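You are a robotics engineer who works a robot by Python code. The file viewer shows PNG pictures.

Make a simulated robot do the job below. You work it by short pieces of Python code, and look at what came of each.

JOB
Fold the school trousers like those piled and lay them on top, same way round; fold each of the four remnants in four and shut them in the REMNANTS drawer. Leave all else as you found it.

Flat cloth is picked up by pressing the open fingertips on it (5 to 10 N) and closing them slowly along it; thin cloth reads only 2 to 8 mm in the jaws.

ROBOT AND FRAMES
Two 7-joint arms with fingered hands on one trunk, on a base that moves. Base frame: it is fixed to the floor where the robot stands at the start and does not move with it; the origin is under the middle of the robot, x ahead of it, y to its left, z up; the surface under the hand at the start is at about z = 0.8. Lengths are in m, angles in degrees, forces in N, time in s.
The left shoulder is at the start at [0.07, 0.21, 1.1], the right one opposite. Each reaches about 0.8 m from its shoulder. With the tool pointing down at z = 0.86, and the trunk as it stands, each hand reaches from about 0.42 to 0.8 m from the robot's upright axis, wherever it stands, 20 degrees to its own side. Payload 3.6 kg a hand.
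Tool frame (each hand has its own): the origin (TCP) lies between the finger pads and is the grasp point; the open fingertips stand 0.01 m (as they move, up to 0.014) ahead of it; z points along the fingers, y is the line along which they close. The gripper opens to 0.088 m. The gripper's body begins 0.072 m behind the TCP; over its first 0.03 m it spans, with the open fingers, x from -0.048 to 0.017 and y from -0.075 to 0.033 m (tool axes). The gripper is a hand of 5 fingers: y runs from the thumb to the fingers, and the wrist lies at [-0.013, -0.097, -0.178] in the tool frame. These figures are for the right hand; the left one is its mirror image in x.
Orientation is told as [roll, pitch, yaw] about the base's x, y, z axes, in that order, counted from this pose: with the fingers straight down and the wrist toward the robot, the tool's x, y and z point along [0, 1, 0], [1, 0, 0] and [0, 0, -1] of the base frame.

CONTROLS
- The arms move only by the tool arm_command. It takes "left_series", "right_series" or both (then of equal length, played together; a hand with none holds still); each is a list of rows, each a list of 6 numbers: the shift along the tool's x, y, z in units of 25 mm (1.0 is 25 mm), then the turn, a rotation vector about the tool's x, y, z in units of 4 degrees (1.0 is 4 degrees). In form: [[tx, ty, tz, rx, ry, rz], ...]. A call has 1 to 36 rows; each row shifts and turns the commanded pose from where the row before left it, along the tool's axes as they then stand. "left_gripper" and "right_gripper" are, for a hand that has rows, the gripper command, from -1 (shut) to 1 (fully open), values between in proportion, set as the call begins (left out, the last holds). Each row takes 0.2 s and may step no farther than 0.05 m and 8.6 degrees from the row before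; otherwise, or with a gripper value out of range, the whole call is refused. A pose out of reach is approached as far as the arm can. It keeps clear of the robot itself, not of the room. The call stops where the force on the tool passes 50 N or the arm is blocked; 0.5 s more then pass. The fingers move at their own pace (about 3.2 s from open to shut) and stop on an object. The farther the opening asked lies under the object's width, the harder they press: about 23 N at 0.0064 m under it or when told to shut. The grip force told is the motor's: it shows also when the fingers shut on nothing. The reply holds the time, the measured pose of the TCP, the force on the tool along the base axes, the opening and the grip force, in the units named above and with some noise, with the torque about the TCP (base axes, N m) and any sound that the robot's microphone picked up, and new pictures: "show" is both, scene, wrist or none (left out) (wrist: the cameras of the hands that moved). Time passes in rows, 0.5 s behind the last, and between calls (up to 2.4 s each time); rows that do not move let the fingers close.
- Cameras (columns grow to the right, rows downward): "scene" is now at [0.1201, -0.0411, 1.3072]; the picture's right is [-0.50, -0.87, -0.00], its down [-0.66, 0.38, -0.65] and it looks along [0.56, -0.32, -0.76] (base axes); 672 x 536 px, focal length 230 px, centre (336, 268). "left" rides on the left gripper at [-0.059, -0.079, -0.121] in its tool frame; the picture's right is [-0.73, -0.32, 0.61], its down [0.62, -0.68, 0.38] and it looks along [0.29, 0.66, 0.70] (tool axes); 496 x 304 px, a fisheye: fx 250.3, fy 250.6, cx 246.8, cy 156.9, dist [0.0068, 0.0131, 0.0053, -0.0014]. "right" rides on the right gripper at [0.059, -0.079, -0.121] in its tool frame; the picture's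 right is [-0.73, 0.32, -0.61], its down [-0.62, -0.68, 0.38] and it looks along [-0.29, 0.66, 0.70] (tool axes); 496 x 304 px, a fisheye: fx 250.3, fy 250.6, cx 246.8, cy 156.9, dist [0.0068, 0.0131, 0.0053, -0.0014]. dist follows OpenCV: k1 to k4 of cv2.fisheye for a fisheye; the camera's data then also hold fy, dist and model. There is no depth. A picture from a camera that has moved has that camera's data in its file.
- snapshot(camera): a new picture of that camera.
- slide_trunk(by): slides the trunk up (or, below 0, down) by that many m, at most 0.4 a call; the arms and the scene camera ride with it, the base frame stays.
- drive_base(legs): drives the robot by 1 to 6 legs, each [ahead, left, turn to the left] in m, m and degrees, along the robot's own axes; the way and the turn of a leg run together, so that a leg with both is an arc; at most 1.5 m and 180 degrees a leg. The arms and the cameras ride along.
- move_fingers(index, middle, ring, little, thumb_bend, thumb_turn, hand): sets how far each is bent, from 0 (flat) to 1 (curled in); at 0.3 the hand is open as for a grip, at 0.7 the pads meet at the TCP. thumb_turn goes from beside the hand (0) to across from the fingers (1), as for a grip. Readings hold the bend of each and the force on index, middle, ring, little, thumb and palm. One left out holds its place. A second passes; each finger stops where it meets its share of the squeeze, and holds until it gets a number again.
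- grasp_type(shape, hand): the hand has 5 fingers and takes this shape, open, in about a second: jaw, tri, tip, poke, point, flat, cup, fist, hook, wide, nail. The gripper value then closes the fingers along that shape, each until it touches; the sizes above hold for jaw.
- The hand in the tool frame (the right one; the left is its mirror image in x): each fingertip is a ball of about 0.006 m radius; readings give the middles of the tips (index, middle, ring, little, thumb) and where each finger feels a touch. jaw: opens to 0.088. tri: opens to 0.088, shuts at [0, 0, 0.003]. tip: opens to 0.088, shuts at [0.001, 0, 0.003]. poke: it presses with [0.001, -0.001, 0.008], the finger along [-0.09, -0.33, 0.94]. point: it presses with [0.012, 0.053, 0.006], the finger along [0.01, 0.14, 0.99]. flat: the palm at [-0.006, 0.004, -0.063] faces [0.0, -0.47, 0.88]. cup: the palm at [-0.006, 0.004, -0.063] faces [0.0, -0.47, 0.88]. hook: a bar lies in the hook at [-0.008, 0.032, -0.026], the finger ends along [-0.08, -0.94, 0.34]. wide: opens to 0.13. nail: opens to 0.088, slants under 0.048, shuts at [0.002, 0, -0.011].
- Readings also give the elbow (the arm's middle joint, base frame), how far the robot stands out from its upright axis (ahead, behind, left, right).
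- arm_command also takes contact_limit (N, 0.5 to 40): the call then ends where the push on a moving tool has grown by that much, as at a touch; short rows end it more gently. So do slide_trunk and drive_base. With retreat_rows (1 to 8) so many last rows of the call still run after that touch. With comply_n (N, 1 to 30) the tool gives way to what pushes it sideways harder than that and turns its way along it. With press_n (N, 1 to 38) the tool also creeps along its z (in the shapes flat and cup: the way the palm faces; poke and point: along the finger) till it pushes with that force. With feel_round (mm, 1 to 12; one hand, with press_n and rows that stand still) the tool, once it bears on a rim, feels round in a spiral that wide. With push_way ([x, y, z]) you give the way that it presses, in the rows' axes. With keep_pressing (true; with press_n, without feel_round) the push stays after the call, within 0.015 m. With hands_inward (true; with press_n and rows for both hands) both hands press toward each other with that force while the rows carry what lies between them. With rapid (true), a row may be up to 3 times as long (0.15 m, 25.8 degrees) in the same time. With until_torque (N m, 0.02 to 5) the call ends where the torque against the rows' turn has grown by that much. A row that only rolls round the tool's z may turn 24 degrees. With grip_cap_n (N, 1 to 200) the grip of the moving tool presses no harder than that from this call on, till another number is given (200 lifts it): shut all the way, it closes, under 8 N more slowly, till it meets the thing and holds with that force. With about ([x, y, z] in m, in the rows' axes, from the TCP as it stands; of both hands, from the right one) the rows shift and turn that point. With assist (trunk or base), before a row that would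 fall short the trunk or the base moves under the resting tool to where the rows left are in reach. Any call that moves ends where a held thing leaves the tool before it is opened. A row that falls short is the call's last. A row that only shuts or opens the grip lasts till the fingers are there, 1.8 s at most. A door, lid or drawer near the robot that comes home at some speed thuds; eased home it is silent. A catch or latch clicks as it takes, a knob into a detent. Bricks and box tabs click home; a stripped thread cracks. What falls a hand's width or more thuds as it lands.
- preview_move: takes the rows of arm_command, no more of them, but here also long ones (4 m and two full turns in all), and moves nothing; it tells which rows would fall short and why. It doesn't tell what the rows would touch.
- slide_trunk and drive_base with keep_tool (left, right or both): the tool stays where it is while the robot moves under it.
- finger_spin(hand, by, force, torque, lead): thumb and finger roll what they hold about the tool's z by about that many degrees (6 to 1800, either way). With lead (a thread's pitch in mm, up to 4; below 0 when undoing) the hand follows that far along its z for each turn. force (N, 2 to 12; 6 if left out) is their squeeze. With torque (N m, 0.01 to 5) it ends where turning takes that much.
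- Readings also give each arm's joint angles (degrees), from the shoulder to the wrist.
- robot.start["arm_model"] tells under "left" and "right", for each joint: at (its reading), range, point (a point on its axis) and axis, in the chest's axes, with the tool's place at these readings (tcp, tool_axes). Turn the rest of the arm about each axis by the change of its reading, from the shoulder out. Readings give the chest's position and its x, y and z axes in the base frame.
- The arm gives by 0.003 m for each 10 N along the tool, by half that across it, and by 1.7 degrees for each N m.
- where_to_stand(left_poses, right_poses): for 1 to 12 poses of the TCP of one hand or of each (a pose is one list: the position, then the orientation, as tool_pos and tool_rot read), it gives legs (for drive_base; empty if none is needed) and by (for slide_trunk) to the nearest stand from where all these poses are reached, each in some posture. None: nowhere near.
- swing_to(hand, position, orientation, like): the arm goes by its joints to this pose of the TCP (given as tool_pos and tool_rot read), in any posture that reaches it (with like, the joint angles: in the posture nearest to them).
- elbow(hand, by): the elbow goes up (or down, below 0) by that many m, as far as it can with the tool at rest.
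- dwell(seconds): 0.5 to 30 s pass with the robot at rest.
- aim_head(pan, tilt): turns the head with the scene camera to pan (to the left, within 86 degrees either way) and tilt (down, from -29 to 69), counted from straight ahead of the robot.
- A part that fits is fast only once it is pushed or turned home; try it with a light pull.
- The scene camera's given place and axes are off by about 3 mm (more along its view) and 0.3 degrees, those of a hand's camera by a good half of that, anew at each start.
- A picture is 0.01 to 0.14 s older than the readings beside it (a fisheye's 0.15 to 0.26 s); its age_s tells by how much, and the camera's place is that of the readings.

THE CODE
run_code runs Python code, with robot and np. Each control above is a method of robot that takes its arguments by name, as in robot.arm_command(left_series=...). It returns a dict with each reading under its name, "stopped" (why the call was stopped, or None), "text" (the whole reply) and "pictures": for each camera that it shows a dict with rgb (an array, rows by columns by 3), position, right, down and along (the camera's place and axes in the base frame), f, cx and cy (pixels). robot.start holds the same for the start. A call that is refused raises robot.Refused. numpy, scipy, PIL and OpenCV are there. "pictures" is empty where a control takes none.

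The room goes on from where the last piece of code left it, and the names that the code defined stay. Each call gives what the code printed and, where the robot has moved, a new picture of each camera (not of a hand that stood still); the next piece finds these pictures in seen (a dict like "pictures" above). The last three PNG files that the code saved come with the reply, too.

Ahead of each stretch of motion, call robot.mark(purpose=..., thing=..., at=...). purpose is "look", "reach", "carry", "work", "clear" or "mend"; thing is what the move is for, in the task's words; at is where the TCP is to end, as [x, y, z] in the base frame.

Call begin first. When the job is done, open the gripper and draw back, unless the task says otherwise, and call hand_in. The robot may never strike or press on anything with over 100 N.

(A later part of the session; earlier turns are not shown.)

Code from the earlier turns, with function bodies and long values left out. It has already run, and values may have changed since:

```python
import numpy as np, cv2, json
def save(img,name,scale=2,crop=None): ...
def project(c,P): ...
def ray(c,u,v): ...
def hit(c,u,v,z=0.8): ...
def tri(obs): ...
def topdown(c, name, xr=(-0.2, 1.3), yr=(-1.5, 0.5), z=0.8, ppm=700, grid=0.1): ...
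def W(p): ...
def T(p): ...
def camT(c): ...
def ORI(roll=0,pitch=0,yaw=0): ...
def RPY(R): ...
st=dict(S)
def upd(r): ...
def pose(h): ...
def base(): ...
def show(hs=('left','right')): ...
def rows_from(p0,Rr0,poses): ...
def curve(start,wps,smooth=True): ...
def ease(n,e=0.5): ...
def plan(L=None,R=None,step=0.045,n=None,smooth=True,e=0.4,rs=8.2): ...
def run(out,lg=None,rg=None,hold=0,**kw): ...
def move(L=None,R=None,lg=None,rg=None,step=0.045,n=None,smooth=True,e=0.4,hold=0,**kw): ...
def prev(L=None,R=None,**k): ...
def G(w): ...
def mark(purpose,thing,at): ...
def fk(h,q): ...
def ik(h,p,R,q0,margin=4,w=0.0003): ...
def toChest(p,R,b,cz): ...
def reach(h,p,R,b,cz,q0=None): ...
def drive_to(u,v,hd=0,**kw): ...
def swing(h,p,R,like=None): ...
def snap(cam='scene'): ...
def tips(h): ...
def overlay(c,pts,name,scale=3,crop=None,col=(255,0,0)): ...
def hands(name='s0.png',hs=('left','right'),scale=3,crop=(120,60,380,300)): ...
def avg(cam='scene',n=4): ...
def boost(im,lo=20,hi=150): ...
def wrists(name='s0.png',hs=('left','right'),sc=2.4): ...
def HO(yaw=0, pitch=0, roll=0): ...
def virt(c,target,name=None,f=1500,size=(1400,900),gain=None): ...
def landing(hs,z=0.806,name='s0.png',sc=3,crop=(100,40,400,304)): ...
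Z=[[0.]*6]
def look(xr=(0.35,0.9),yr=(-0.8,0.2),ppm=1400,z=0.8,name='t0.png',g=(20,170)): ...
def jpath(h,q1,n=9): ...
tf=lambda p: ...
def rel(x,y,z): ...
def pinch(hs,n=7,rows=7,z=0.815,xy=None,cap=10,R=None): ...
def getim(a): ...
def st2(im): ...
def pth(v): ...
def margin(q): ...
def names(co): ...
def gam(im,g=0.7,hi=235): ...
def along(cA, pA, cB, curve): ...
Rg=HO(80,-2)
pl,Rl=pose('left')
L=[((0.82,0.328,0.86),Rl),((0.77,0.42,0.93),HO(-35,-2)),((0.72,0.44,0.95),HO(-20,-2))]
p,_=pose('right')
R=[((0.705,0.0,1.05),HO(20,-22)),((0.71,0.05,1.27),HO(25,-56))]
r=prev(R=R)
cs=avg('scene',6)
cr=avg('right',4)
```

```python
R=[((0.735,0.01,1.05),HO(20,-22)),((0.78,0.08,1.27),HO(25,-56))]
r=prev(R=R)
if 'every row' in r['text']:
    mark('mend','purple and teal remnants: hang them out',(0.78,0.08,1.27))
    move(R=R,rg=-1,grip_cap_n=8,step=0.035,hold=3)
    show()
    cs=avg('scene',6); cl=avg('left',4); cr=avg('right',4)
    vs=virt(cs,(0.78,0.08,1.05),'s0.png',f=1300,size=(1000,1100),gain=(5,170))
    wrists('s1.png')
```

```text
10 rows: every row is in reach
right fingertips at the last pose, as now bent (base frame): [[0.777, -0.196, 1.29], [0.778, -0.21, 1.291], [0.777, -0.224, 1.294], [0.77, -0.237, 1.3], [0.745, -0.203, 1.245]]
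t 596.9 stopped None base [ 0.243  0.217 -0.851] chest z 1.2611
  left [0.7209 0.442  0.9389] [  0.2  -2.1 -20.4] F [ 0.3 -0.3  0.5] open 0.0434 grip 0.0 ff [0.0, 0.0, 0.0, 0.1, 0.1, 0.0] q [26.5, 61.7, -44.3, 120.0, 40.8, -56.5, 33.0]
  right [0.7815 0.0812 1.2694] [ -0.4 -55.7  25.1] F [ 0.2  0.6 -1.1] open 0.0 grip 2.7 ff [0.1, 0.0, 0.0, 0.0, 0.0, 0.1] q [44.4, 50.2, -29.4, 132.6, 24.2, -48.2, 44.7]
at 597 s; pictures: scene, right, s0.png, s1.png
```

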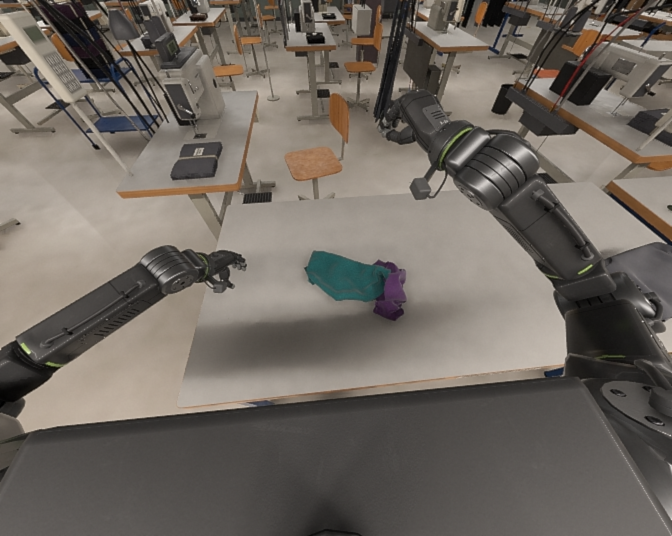

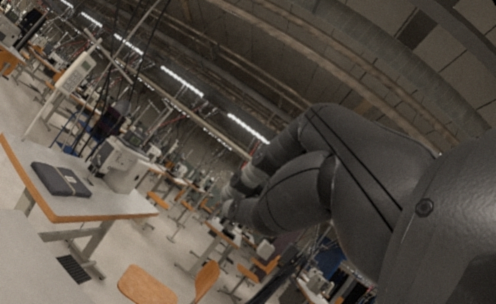

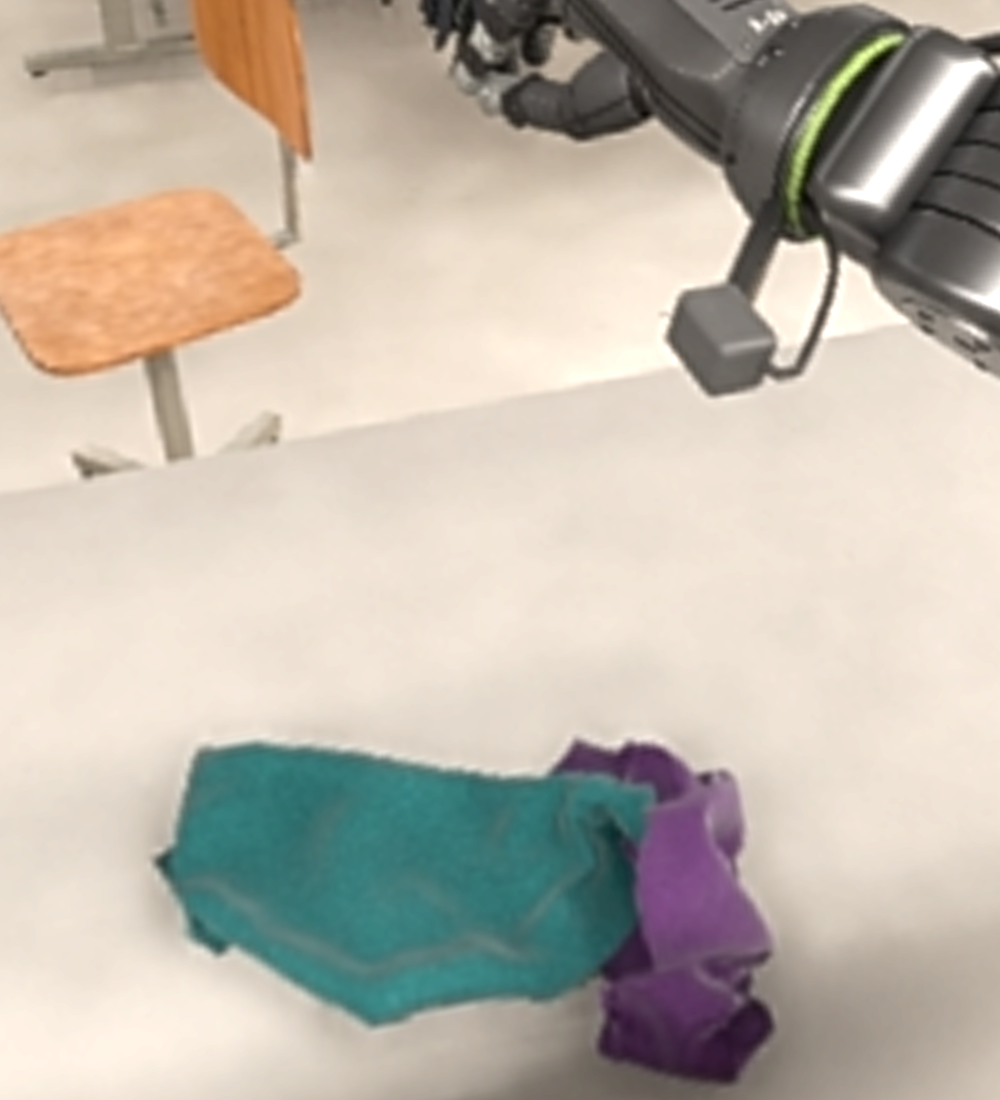

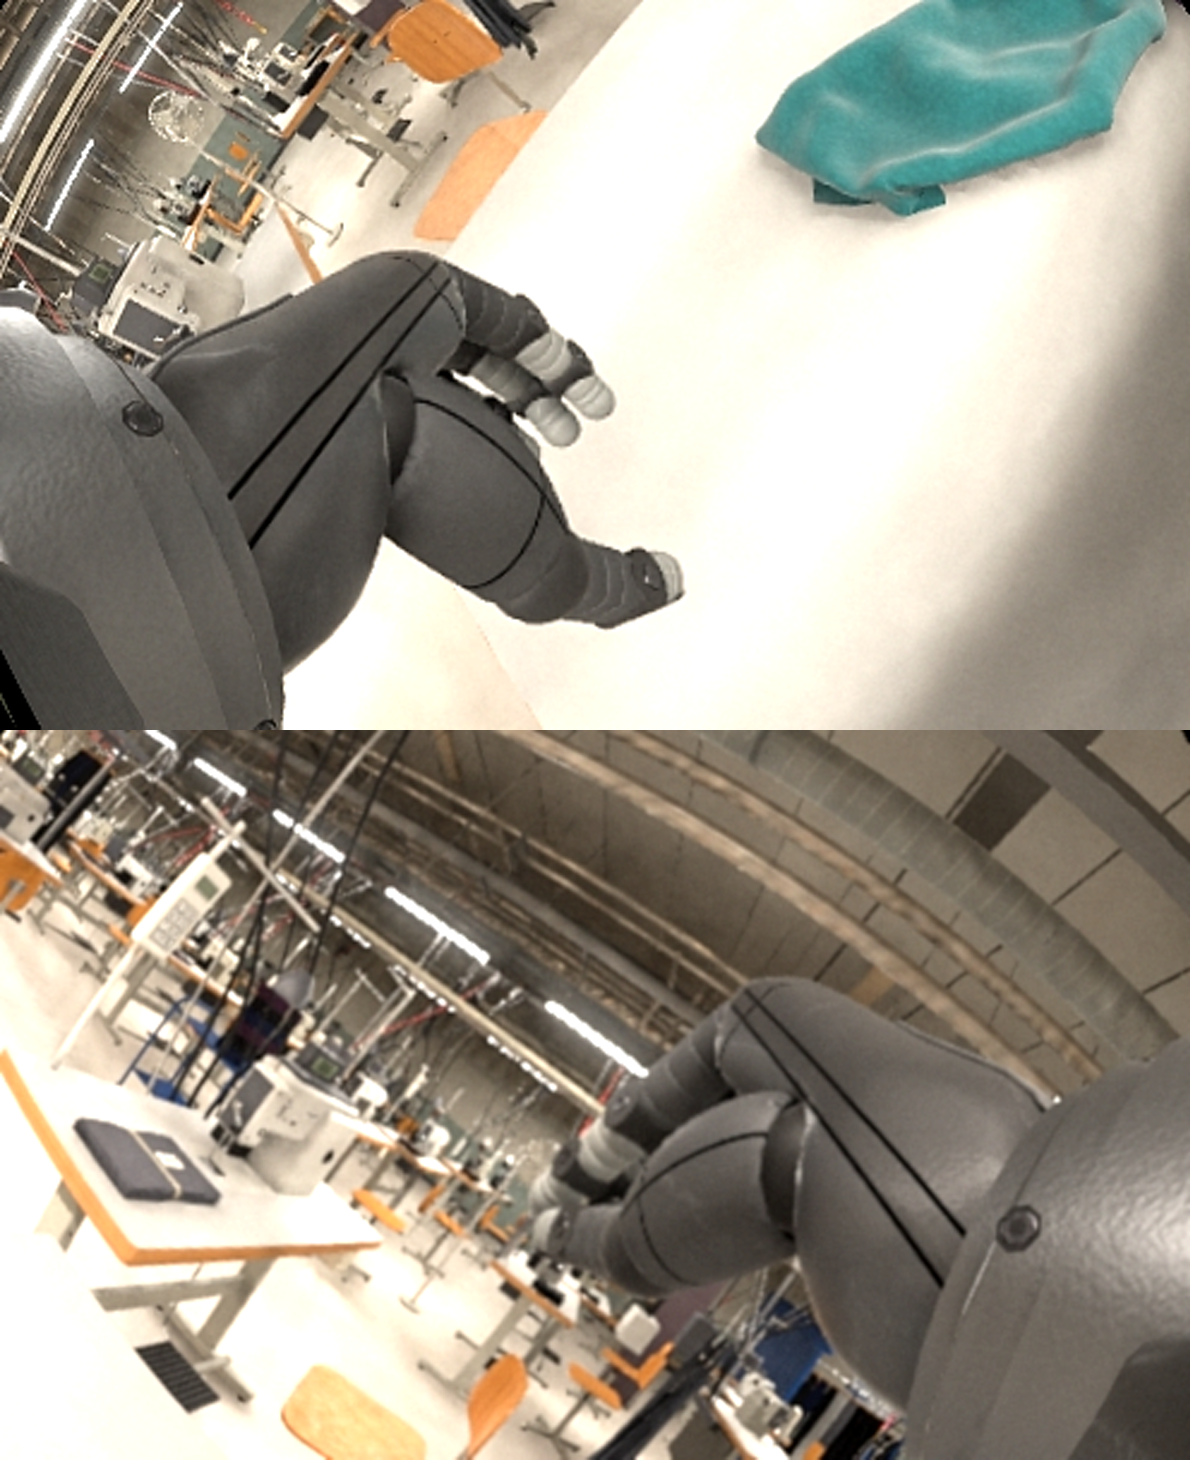

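```python
cs=look((0.5,1.0),(-0.2,0.4),ppm=2000,name='t0.png',z=0.81)
R=[((0.72,0.0,1.10),HO(18,-28)),((0.66,-0.05,0.93),HO(12,-4))]
r=prev(R=R)
if 'every row' in r['text']:
    mark('reach','purple remnant',(0.66,-0.05,0.93))
    move(R=R,rg=G(0.044),step=0.045)
    show()
    cr=avg('right',6)
    vr=virt(cr,(0.72,0.03,0.81),'s1.png',f=900,size=(1400,1000),gain=(5,130))
```

```text
11 rows: every row is in reach
right fingertips at the last pose, as now bent (base frame): [[0.603, -0.277, 0.926], [0.6, -0.291, 0.927], [0.599, -0.305, 0.93], [0.597, -0.317, 0.94], [0.595, -0.281, 0.927]]
t 599.9 stopped None base [ 0.243  0.217 -0.851] chest z 1.2612
  left [0.721  0.4417 0.939 ] [  0.2  -2.1 -20.4] F [ 0.4 -0.3  0.6] open 0.0434 grip 0.0 ff [0.0, 0.1, 0.0, 0.0, 0.1, 0.0] q [26.6, 61.6, -44.3, 119.9, 40.9, -56.5, 32.9]
  right [ 0.66   -0.0494  0.9294] [ 0.4 -3.9 12. ] F [-0.2 -0.2  0.3] open 0.0445 grip 0.1 ff [0.0, 0.0, 0.0, 0.0, 0.0, 0.0] q [9.9, 73.2, -37.7, 129.8, 29.2, -50.1, 49.9]
at 600 s; pictures: scene, right, t0.png, s1.png
```

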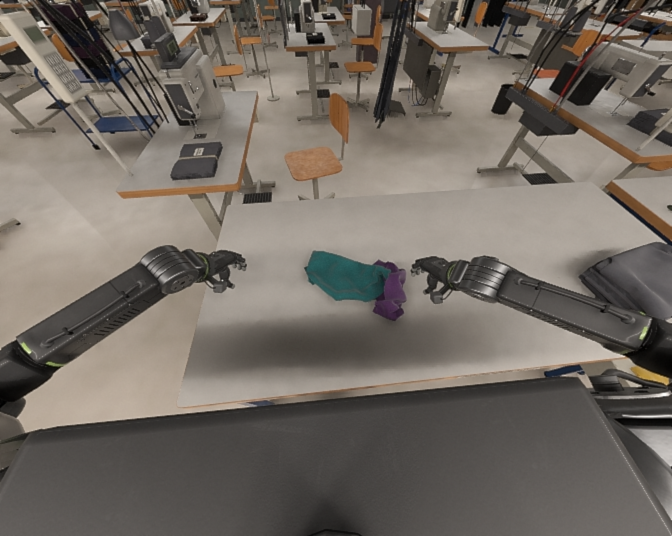

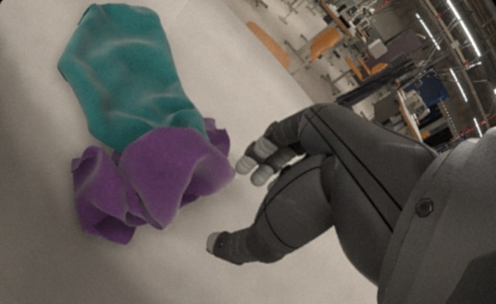

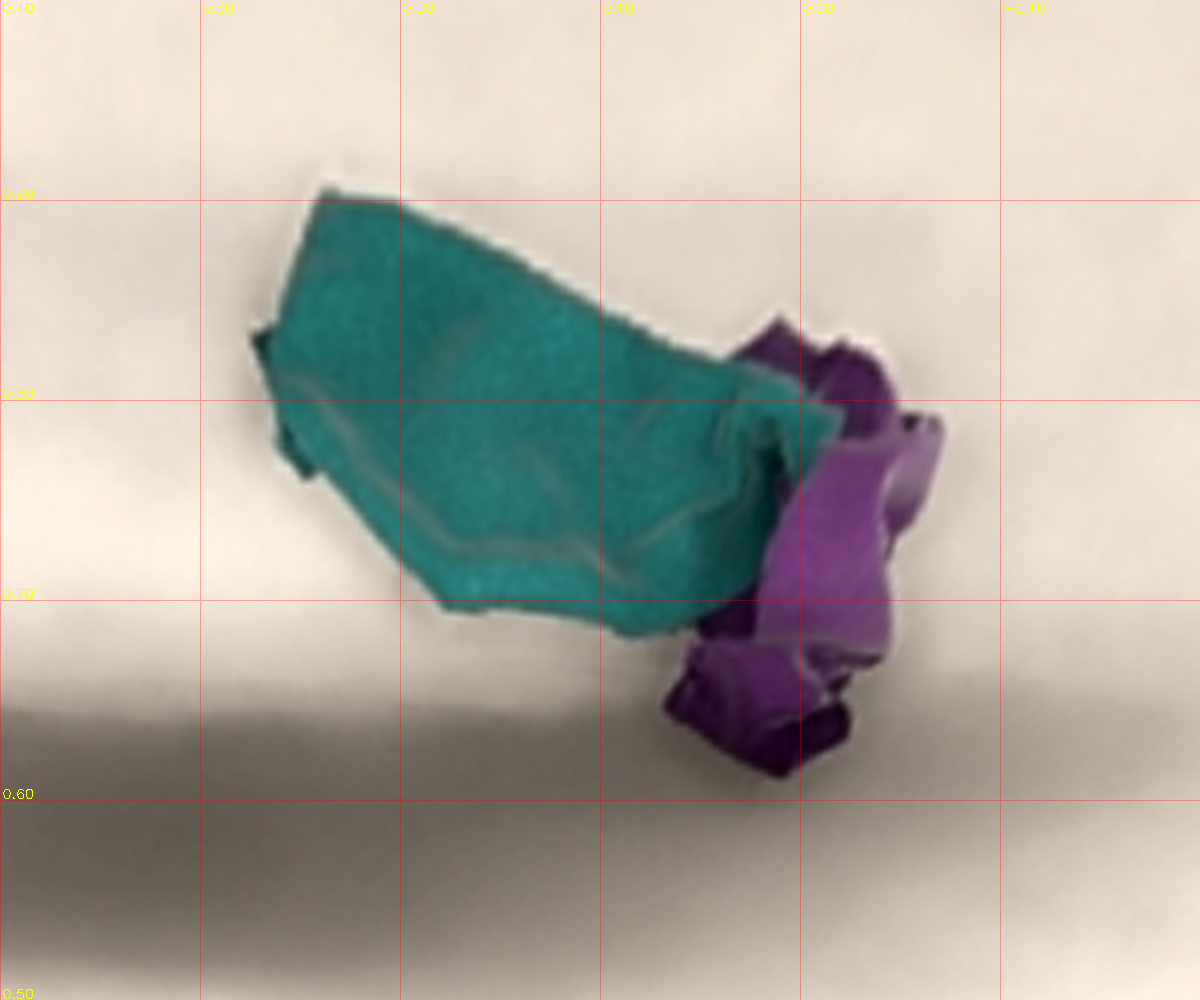

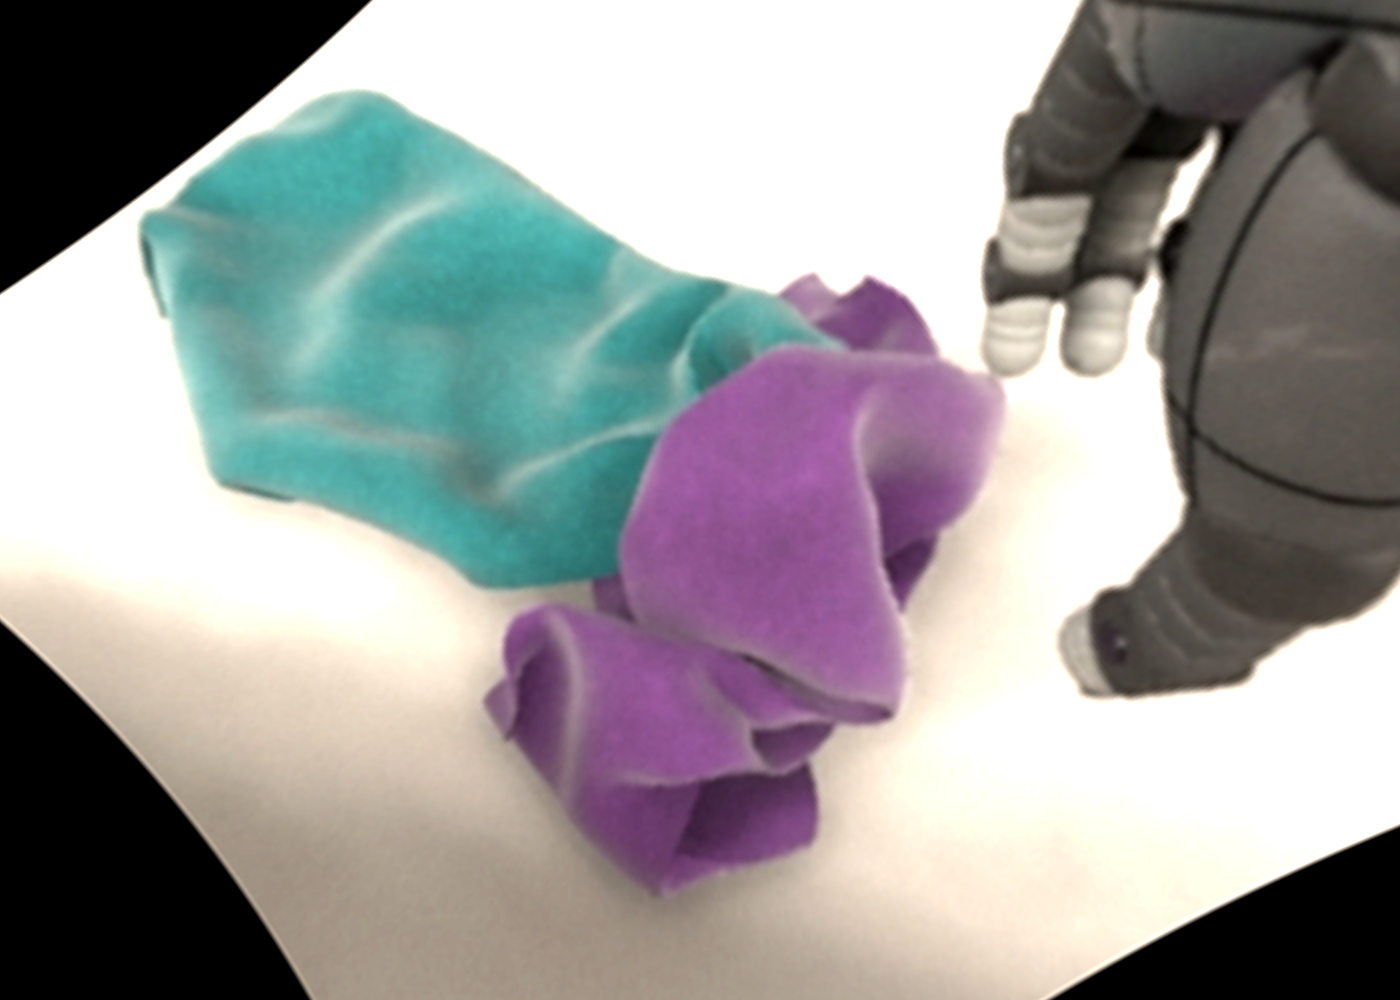

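```python
cs=avg('scene',8); vs=virt(cs,(0.68,0.02,0.81),'s0.png',f=3600,size=(1400,1000),gain=(5,110))
for n,(a,b,z) in dict(foldtip=(660,893,0.803),X2=(815,845,0.803),X2b=(810,765,0.803),X1=(485,702,0.803),X1b=(510,740,0.803),top=(700,790,0.825),top2=(780,770,0.825)).items(): print(n,np.round(hit(vr,a,b,z),3))
```

```text
foldtip [0.606 0.011 0.803]
X2 [ 0.627 -0.024  0.803]
X2b [ 0.647 -0.019  0.803]
X1 [0.642 0.073 0.803]
X1b [0.634 0.062 0.803]
top [0.627 0.006 0.825]
top2 [ 0.637 -0.012  0.825]
at 600 s; pictures: s0.png
```

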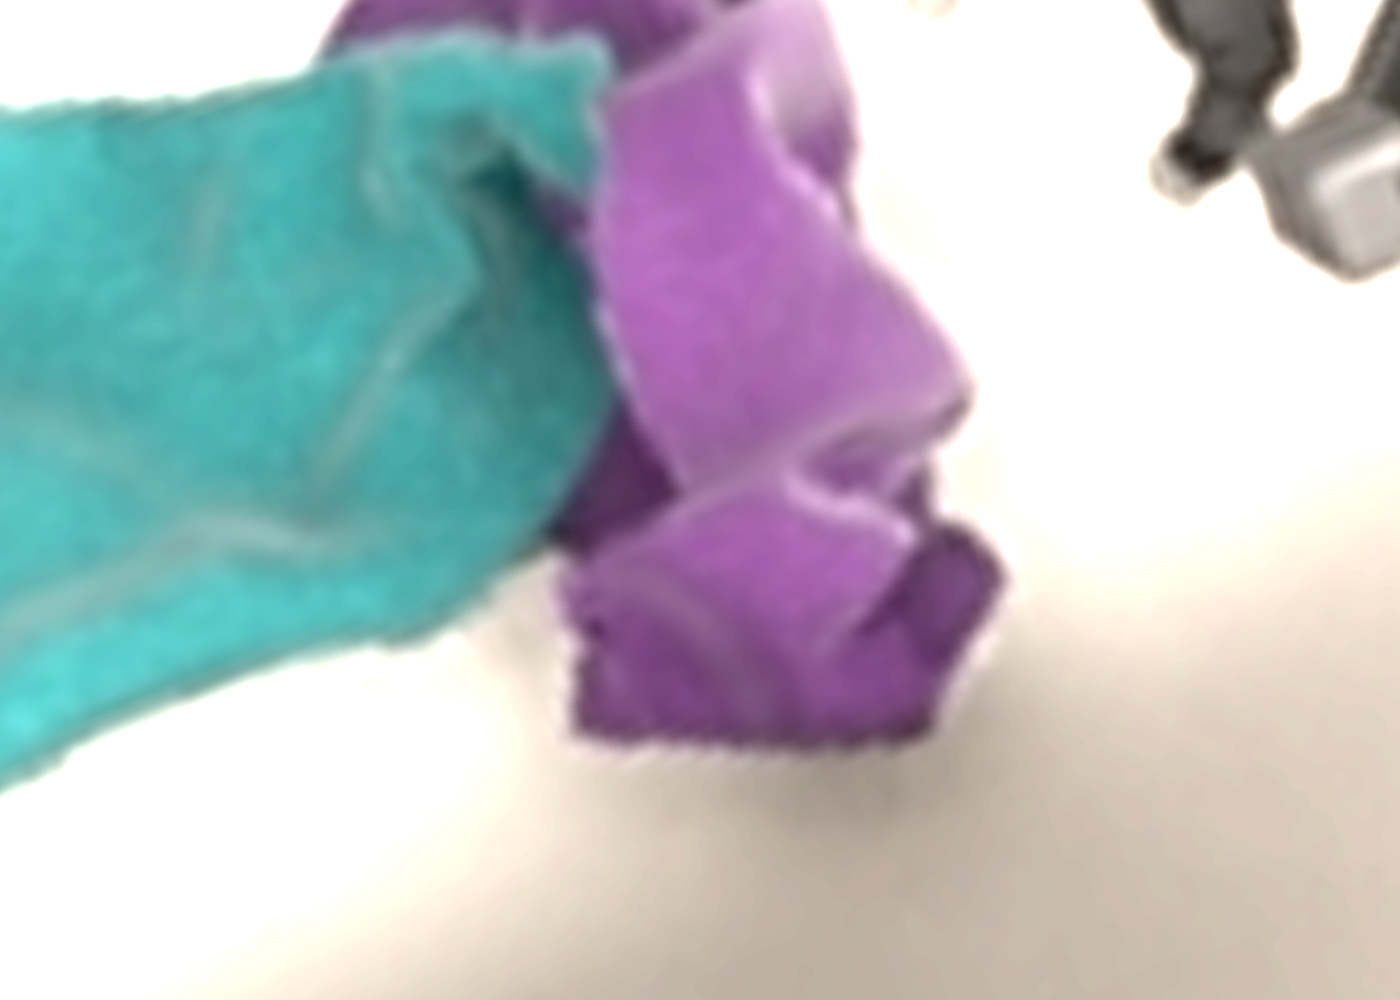

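```python
Rg=HO(20,-2)
mark('reach','purple remnant',(0.638,0.010,0.812))
move(R=[((0.642,0.0,0.88),Rg),((0.638,0.010,0.835),Rg)],step=0.035)
pinch(('right',),n=7,rows=8,z=0.819,cap=11)
mark('work','purple remnant: hang it out',(0.68,0.02,0.90))
move(R=[((0.645,0.01,0.87),HO(20,-6))],step=0.025)
show(('right',)); print(st['right_fingertips'])
```

```text
shut right [0.6389 0.0105 0.817 ] [0.5, 2.1, 7.5] 0.0 11.1 [[0.0022, -0.0006, 0.0022], [-0.0097, 0.0074, 0.0034]] [-0.0011, -0.0133, 0.0037]
t 608.3 stopped None base [ 0.243  0.217 -0.851] chest z 1.2611
  right [0.6445 0.0092 0.8677] [ 0.2 -5.7 20. ] F [-1.  -0.2 -0.2] open 0.0 grip 10.6 ff [0.0, 0.0, 0.0, 0.0, 0.0, 0.1] q [6.0, 60.6, -43.2, 125.4, 16.9, -47.3, 44.0]
[[0.0022, -0.0006, 0.0022], [-0.0086, 0.002, 0.0019], [-0.0233, -0.0001, 0.0015], [-0.0366, -0.0007, -0.0102], [-0.0006, -0.013, 0.0024]]
at 608 s; pictures: scene, right
```

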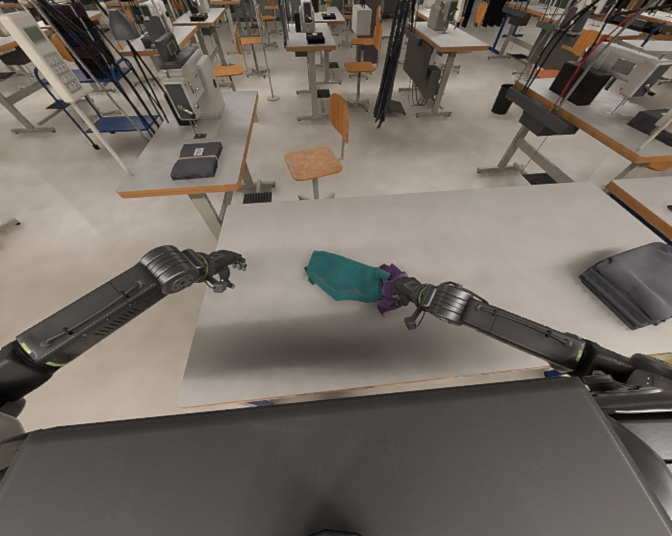

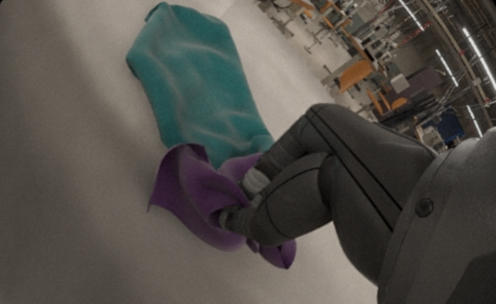

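```python
R=[((0.725,0.04,1.05),HO(22,-24)),((0.78,0.11,1.25),HO(25,-56))]
r=prev(R=R)
if 'every row' in r['text']:
    mark('work','purple remnant: hang it out',(0.78,0.11,1.25))
    move(R=R,step=0.04,hold=3)
    show()
    cs=avg('scene',6); cl=avg('left',4); cr=avg('right',4)
    vs=virt(cs,(0.78,0.11,1.03),'s0.png',f=1400,size=(1000,1100),gain=(5,170))
    wrists('s1.png')
```

```text
12 rows: every row is in reach
right fingertips at the last pose, as now bent (base frame): [[0.769, -0.173, 1.249], [0.771, -0.184, 1.251], [0.77, -0.199, 1.25], [0.762, -0.211, 1.256], [0.763, -0.176, 1.239]]
t 612.0 stopped None base [ 0.243  0.217 -0.851] chest z 1.2616
  left [0.721 0.442 0.939] [  0.2  -2.1 -20.4] F [ 0.1 -0.1  0.5] open 0.0434 grip 0.1 ff [0.0, 0.1, 0.0, 0.0, 0.0, 0.1] q [26.5, 61.7, -44.3, 120.0, 40.8, -56.5, 33.0]
  right [0.7799 0.1102 1.2501] [ -0.3 -56.1  25.1] F [ 0.9  0.4 -2. ] open 0.0 grip 11.3 ff [0.0, 0.0, 0.0, 0.0, 0.1, 0.0] q [40.5, 42.3, -30.1, 133.4, 17.3, -51.3, 42.3]
at 614 s; pictures: scene, right, s0.png, s1.png
```

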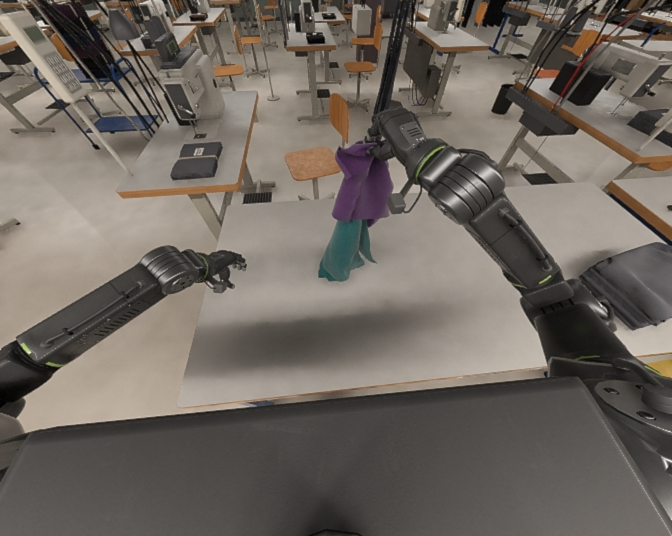

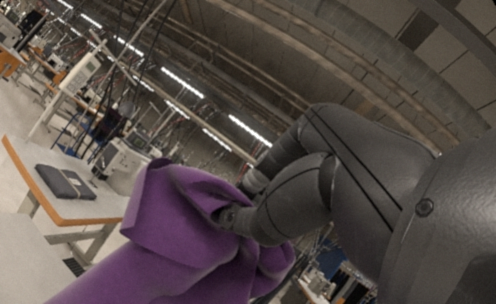

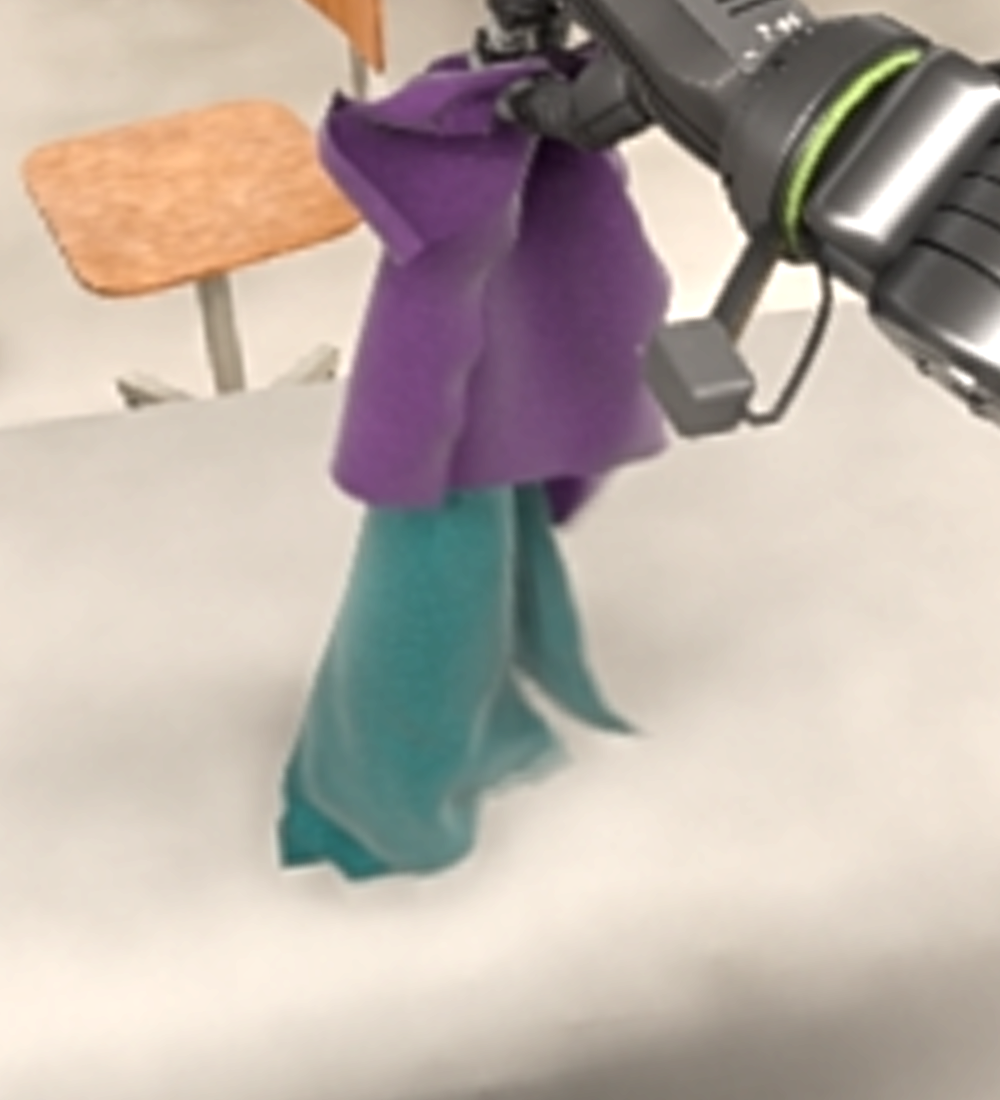

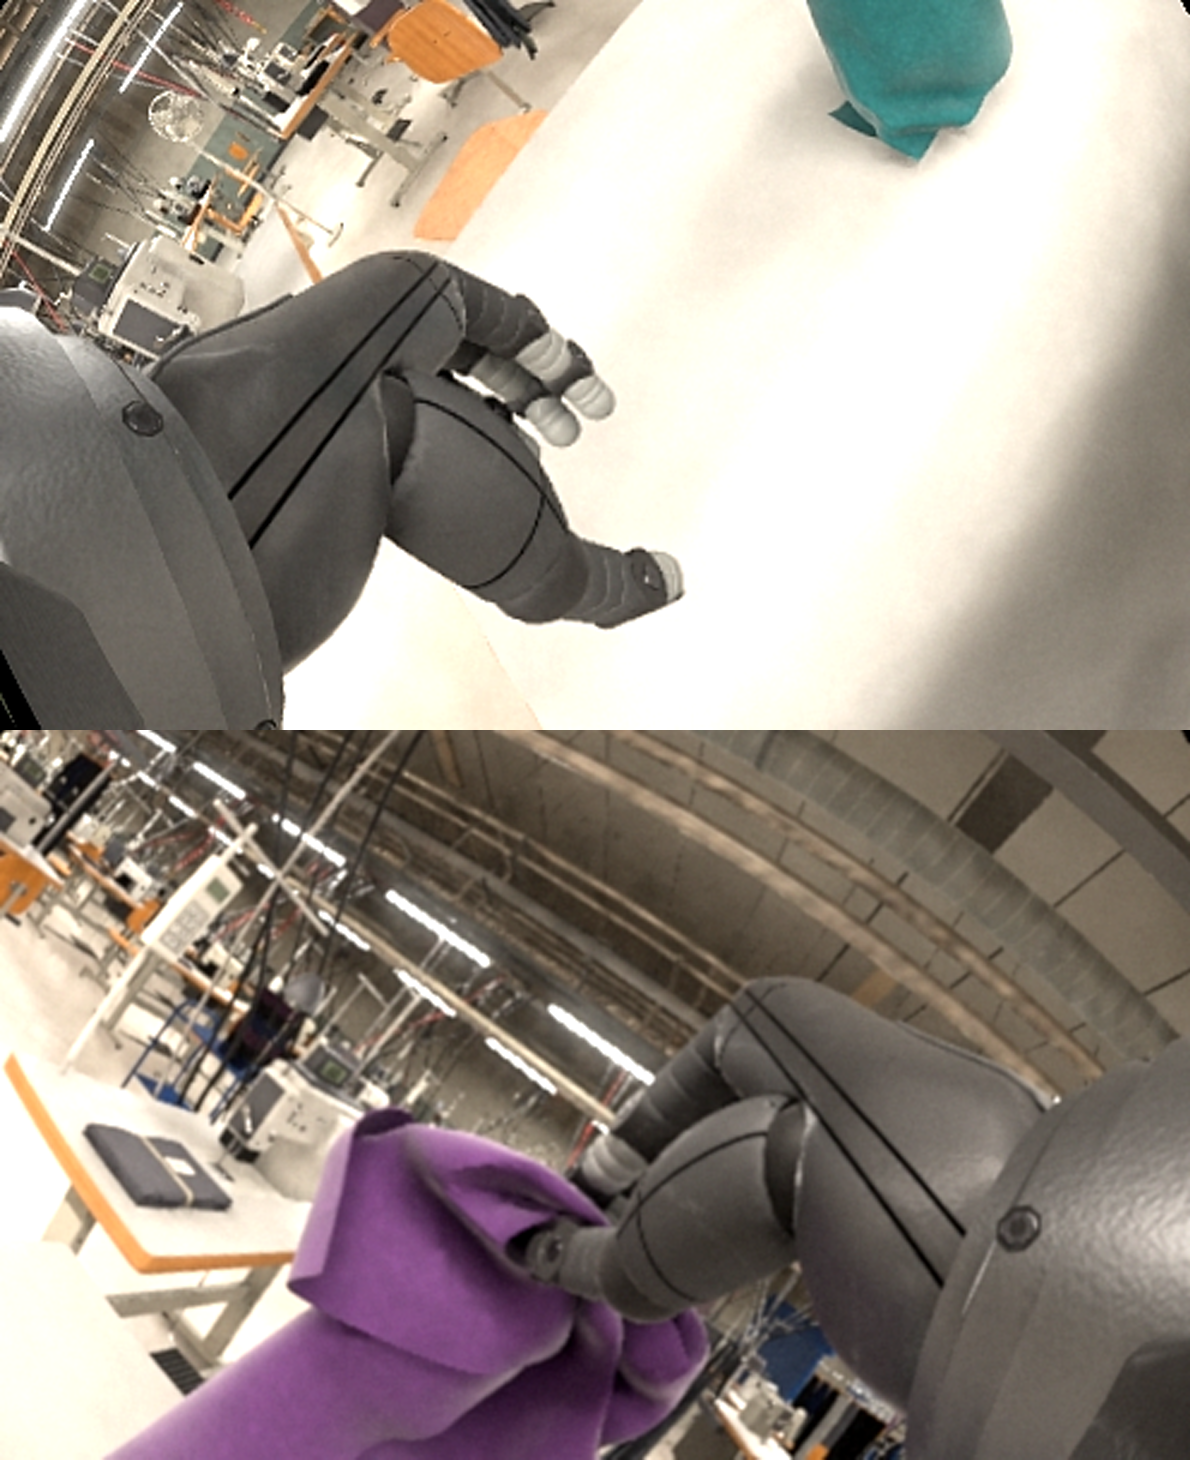

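```python
Rl=HO(-15,0,-80); print(np.round(Rl,2))
for p in [(0.78,0.33,1.10),(0.80,0.33,1.12),(0.78,0.20,1.15),(0.78,0.20,1.03)]:
    print(p,reach('left',np.array(p),Rl,base(),1.26,[16,28,-28,76,120,-50,-12]))
L=[((0.76,0.40,1.02),HO(-18,0,-40)),((0.79,0.33,1.11),Rl)]
r=prev(L=L)
```

```text
[[ 0.04  0.97 -0.25]
 [ 0.17 -0.26 -0.95]
 [-0.98  0.   -0.17]]
(0.78, 0.33, 1.1) (array([ 31.,  42., -27.,  93., 117., -48.,  20.]), np.float64(0.0), array([0.21, 0.41, 1.07]))
(0.8, 0.33, 1.12) (array([ 36.,  40., -28.,  90., 115., -51.,  22.]), np.float64(0.0), array([0.23, 0.4 , 1.08]))
(0.78, 0.2, 1.15) (array([ 38.,  26., -32., 100.,  87., -45.,  46.]), np.float64(0.0), array([0.26, 0.33, 1.05]))
(0.78, 0.2, 1.03) (array([ 31.,  26., -38.,  88., 103., -37.,  19.]), np.float64(0.0), array([0.23, 0.33, 1.03]))
12 rows: every row is in reach
left fingertips at the last pose, as now bent (base frame): [[0.877, 0.008, 1.114], [0.879, 0.01, 1.1], [0.881, 0.013, 1.087], [0.89, 0.023, 1.077], [0.832, 0.042, 1.109]]
at 614 s; pictures: scene
```

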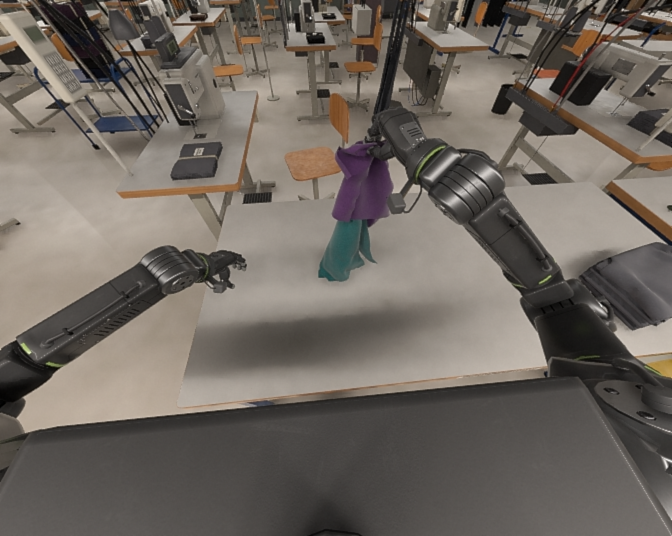

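```python
mark('reach','purple remnant: a free corner',(0.79,0.33,1.11))
move(L=L,lg=G(0.05))
show(('left',))
cs=avg('scene',6); cl=avg('left',6)
vs=virt(cs,(0.78,0.11,1.10),'s0.png',f=1900,size=(1100,1100),gain=(5,130))
vl=virt(cl,(0.79,0.11,1.10),'s1.png',f=700,size=(1100,1100),gain=(5,220))
print(cl['position'])
```

```text
t 616.4 stopped None base [ 0.243  0.218 -0.851] chest z 1.2616
  left [0.7904 0.3305 1.11  ] [-80.2   0.3 -14.9] F [-1.3  6.6 -1.5] open 0.0495 grip 0.0 ff [0.0, 0.0, 0.0, 0.1, 0.0, 0.1] q [32.0, 40.9, -25.9, 92.5, 114.8, -50.2, 21.6]
[0.74226936 0.45582918 1.1895    ]
at 616 s; pictures: scene, left, s0.png, s1.png
```

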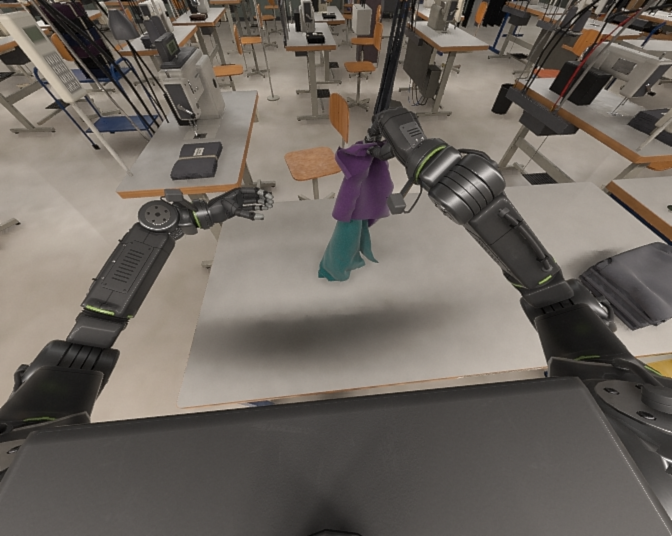

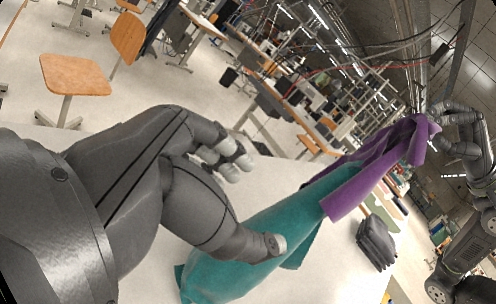

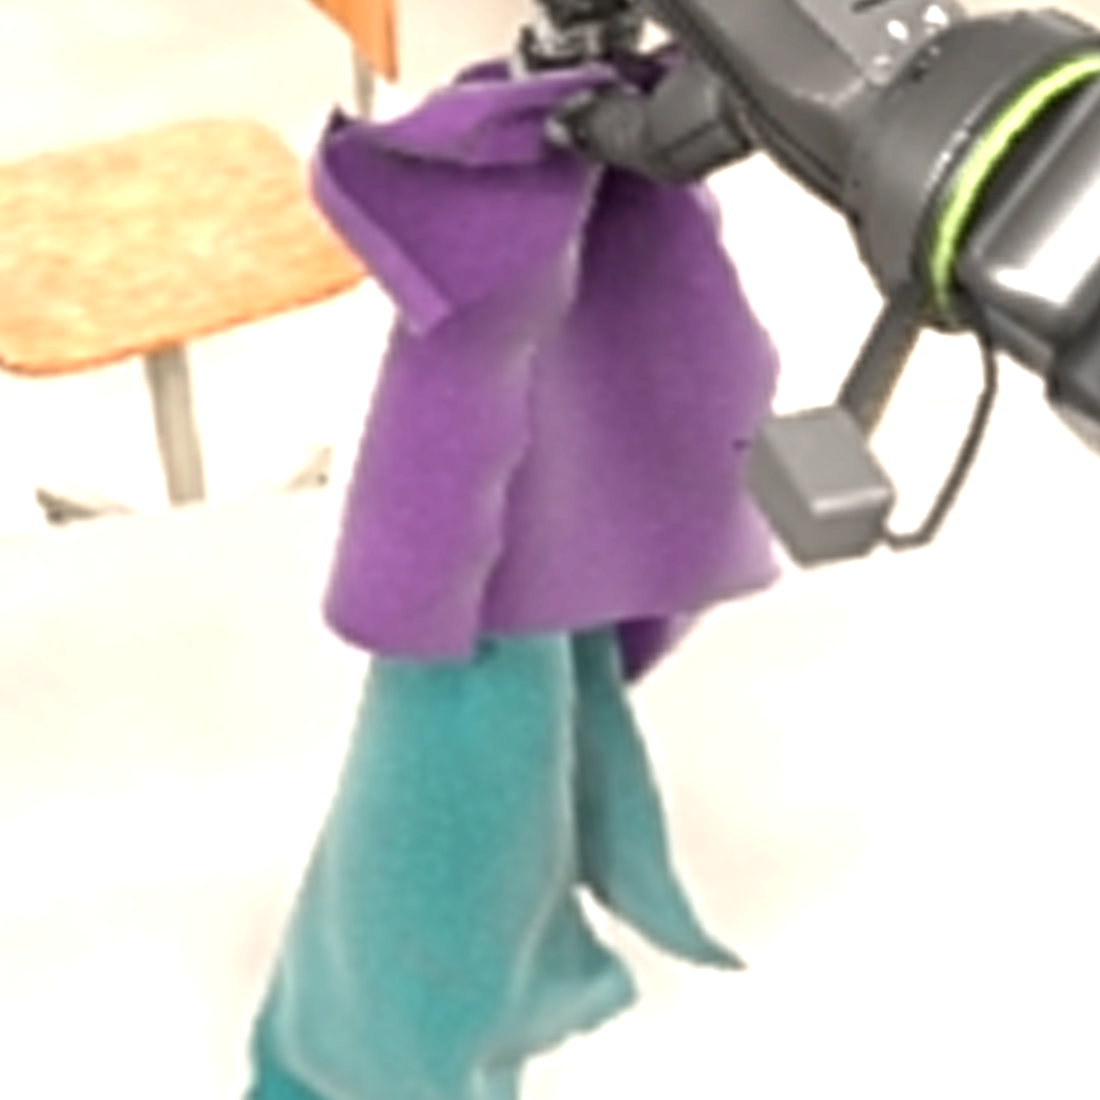

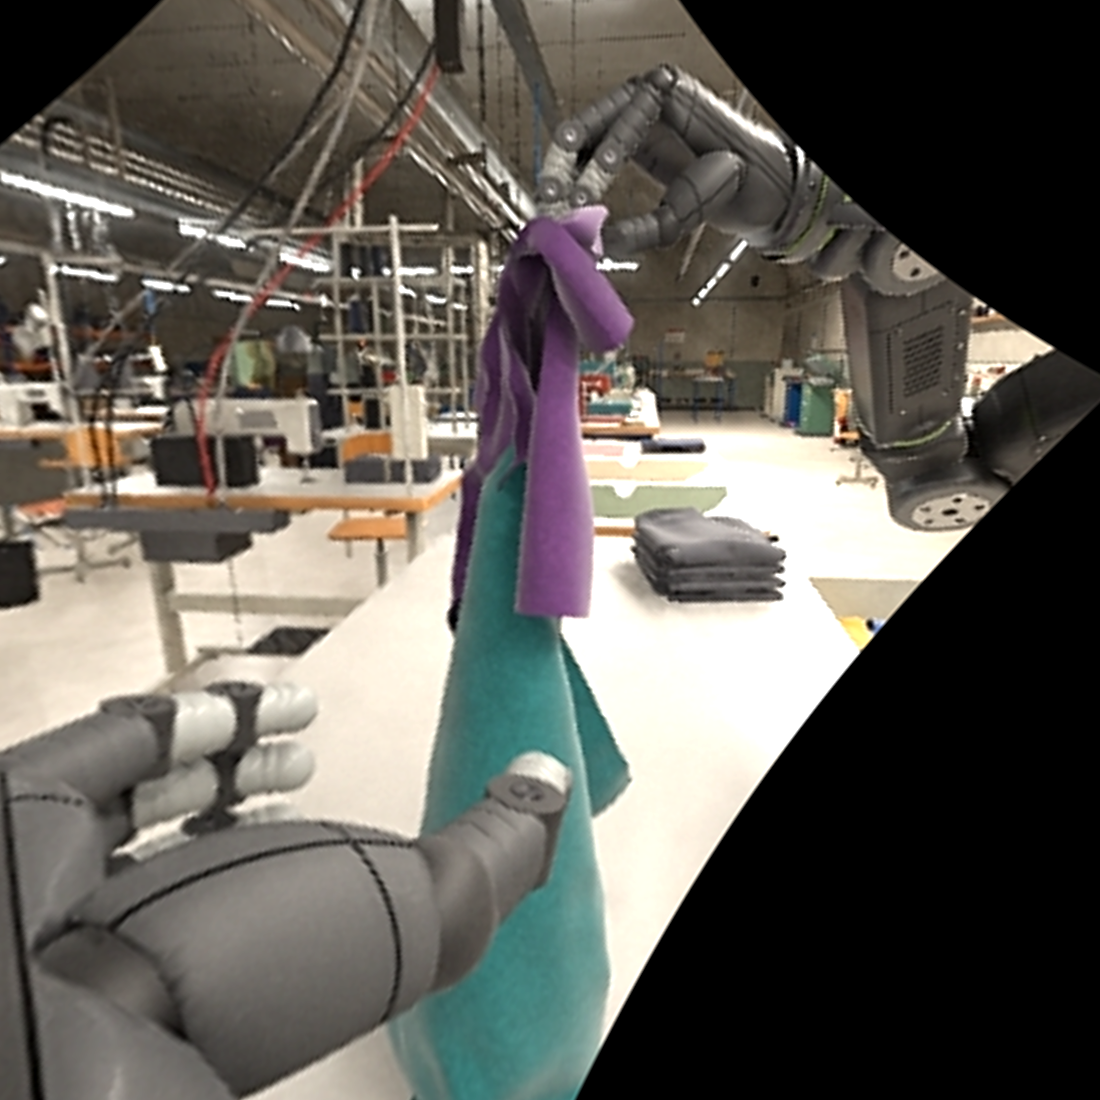

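```python
vl=virt(cl,(0.79,0.13,1.09),'s1.png',f=2000,size=(1100,1100),gain=(5,220))
def ray(c,a,b):
    d=c['along']+(a-c['cx'])/c['f']*c['right']+(b-c['cy'])/c['f']*c['down']; return d/np.linalg.norm(d)
vl0=virt(cl,(0.79,0.11,1.10),None,f=700,size=(1100,1100))
poly=[(470,657),(420,658),(375,655),(345,638),(325,612),(324,598)]
for n,p in dict(corner=(516,612),mid=(550,616),front=(590,614)).items():
    d=ray(vl0,*p)
    out=[]
    for t in np.arange(0.24,0.38,0.02):
        P=vl0['position']+t*d; out.append((np.round(P,3).tolist(),np.round(project(vs,P)).tolist()))
    print(n); [print('  ',o) for o in out]
```

```text
corner
   ([0.785, 0.233, 1.11], [118.0, 580.0])
   ([0.788, 0.215, 1.103], [186.0, 580.0])
   ([0.792, 0.196, 1.096], [252.0, 579.0])
   ([0.795, 0.178, 1.09], [315.0, 579.0])
   ([0.799, 0.159, 1.083], [376.0, 578.0])
   ([0.802, 0.141, 1.076], [435.0, 578.0])
   ([0.806, 0.122, 1.07], [492.0, 577.0])
   ([0.809, 0.104, 1.063], [547.0, 577.0])
mid
   ([0.773, 0.232, 1.108], [126.0, 610.0])
   ([0.776, 0.213, 1.102], [196.0, 611.0])
   ([0.778, 0.195, 1.095], [264.0, 613.0])
   ([0.781, 0.176, 1.088], [329.0, 614.0])
   ([0.783, 0.158, 1.081], [392.0, 615.0])
   ([0.786, 0.139, 1.075], [452.0, 616.0])
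   ([0.789, 0.12, 1.068], [511.0, 617.0])
   ([0.791, 0.102, 1.061], [568.0, 618.0])
front
   ([0.76, 0.23, 1.109], [136.0, 640.0])
   ([0.761, 0.212, 1.102], [208.0, 643.0])
   ([0.763, 0.193, 1.096], [277.0, 646.0])
   ([0.764, 0.174, 1.089], [345.0, 649.0])
   ([0.765, 0.155, 1.082], [410.0, 652.0])
   ([0.767, 0.136, 1.076], [473.0, 655.0])
   ([0.768, 0.118, 1.069], [534.0, 658.0])
   ([0.77, 0.099, 1.062], [594.0, 661.0])
at 616 s; pictures: s1.png
```

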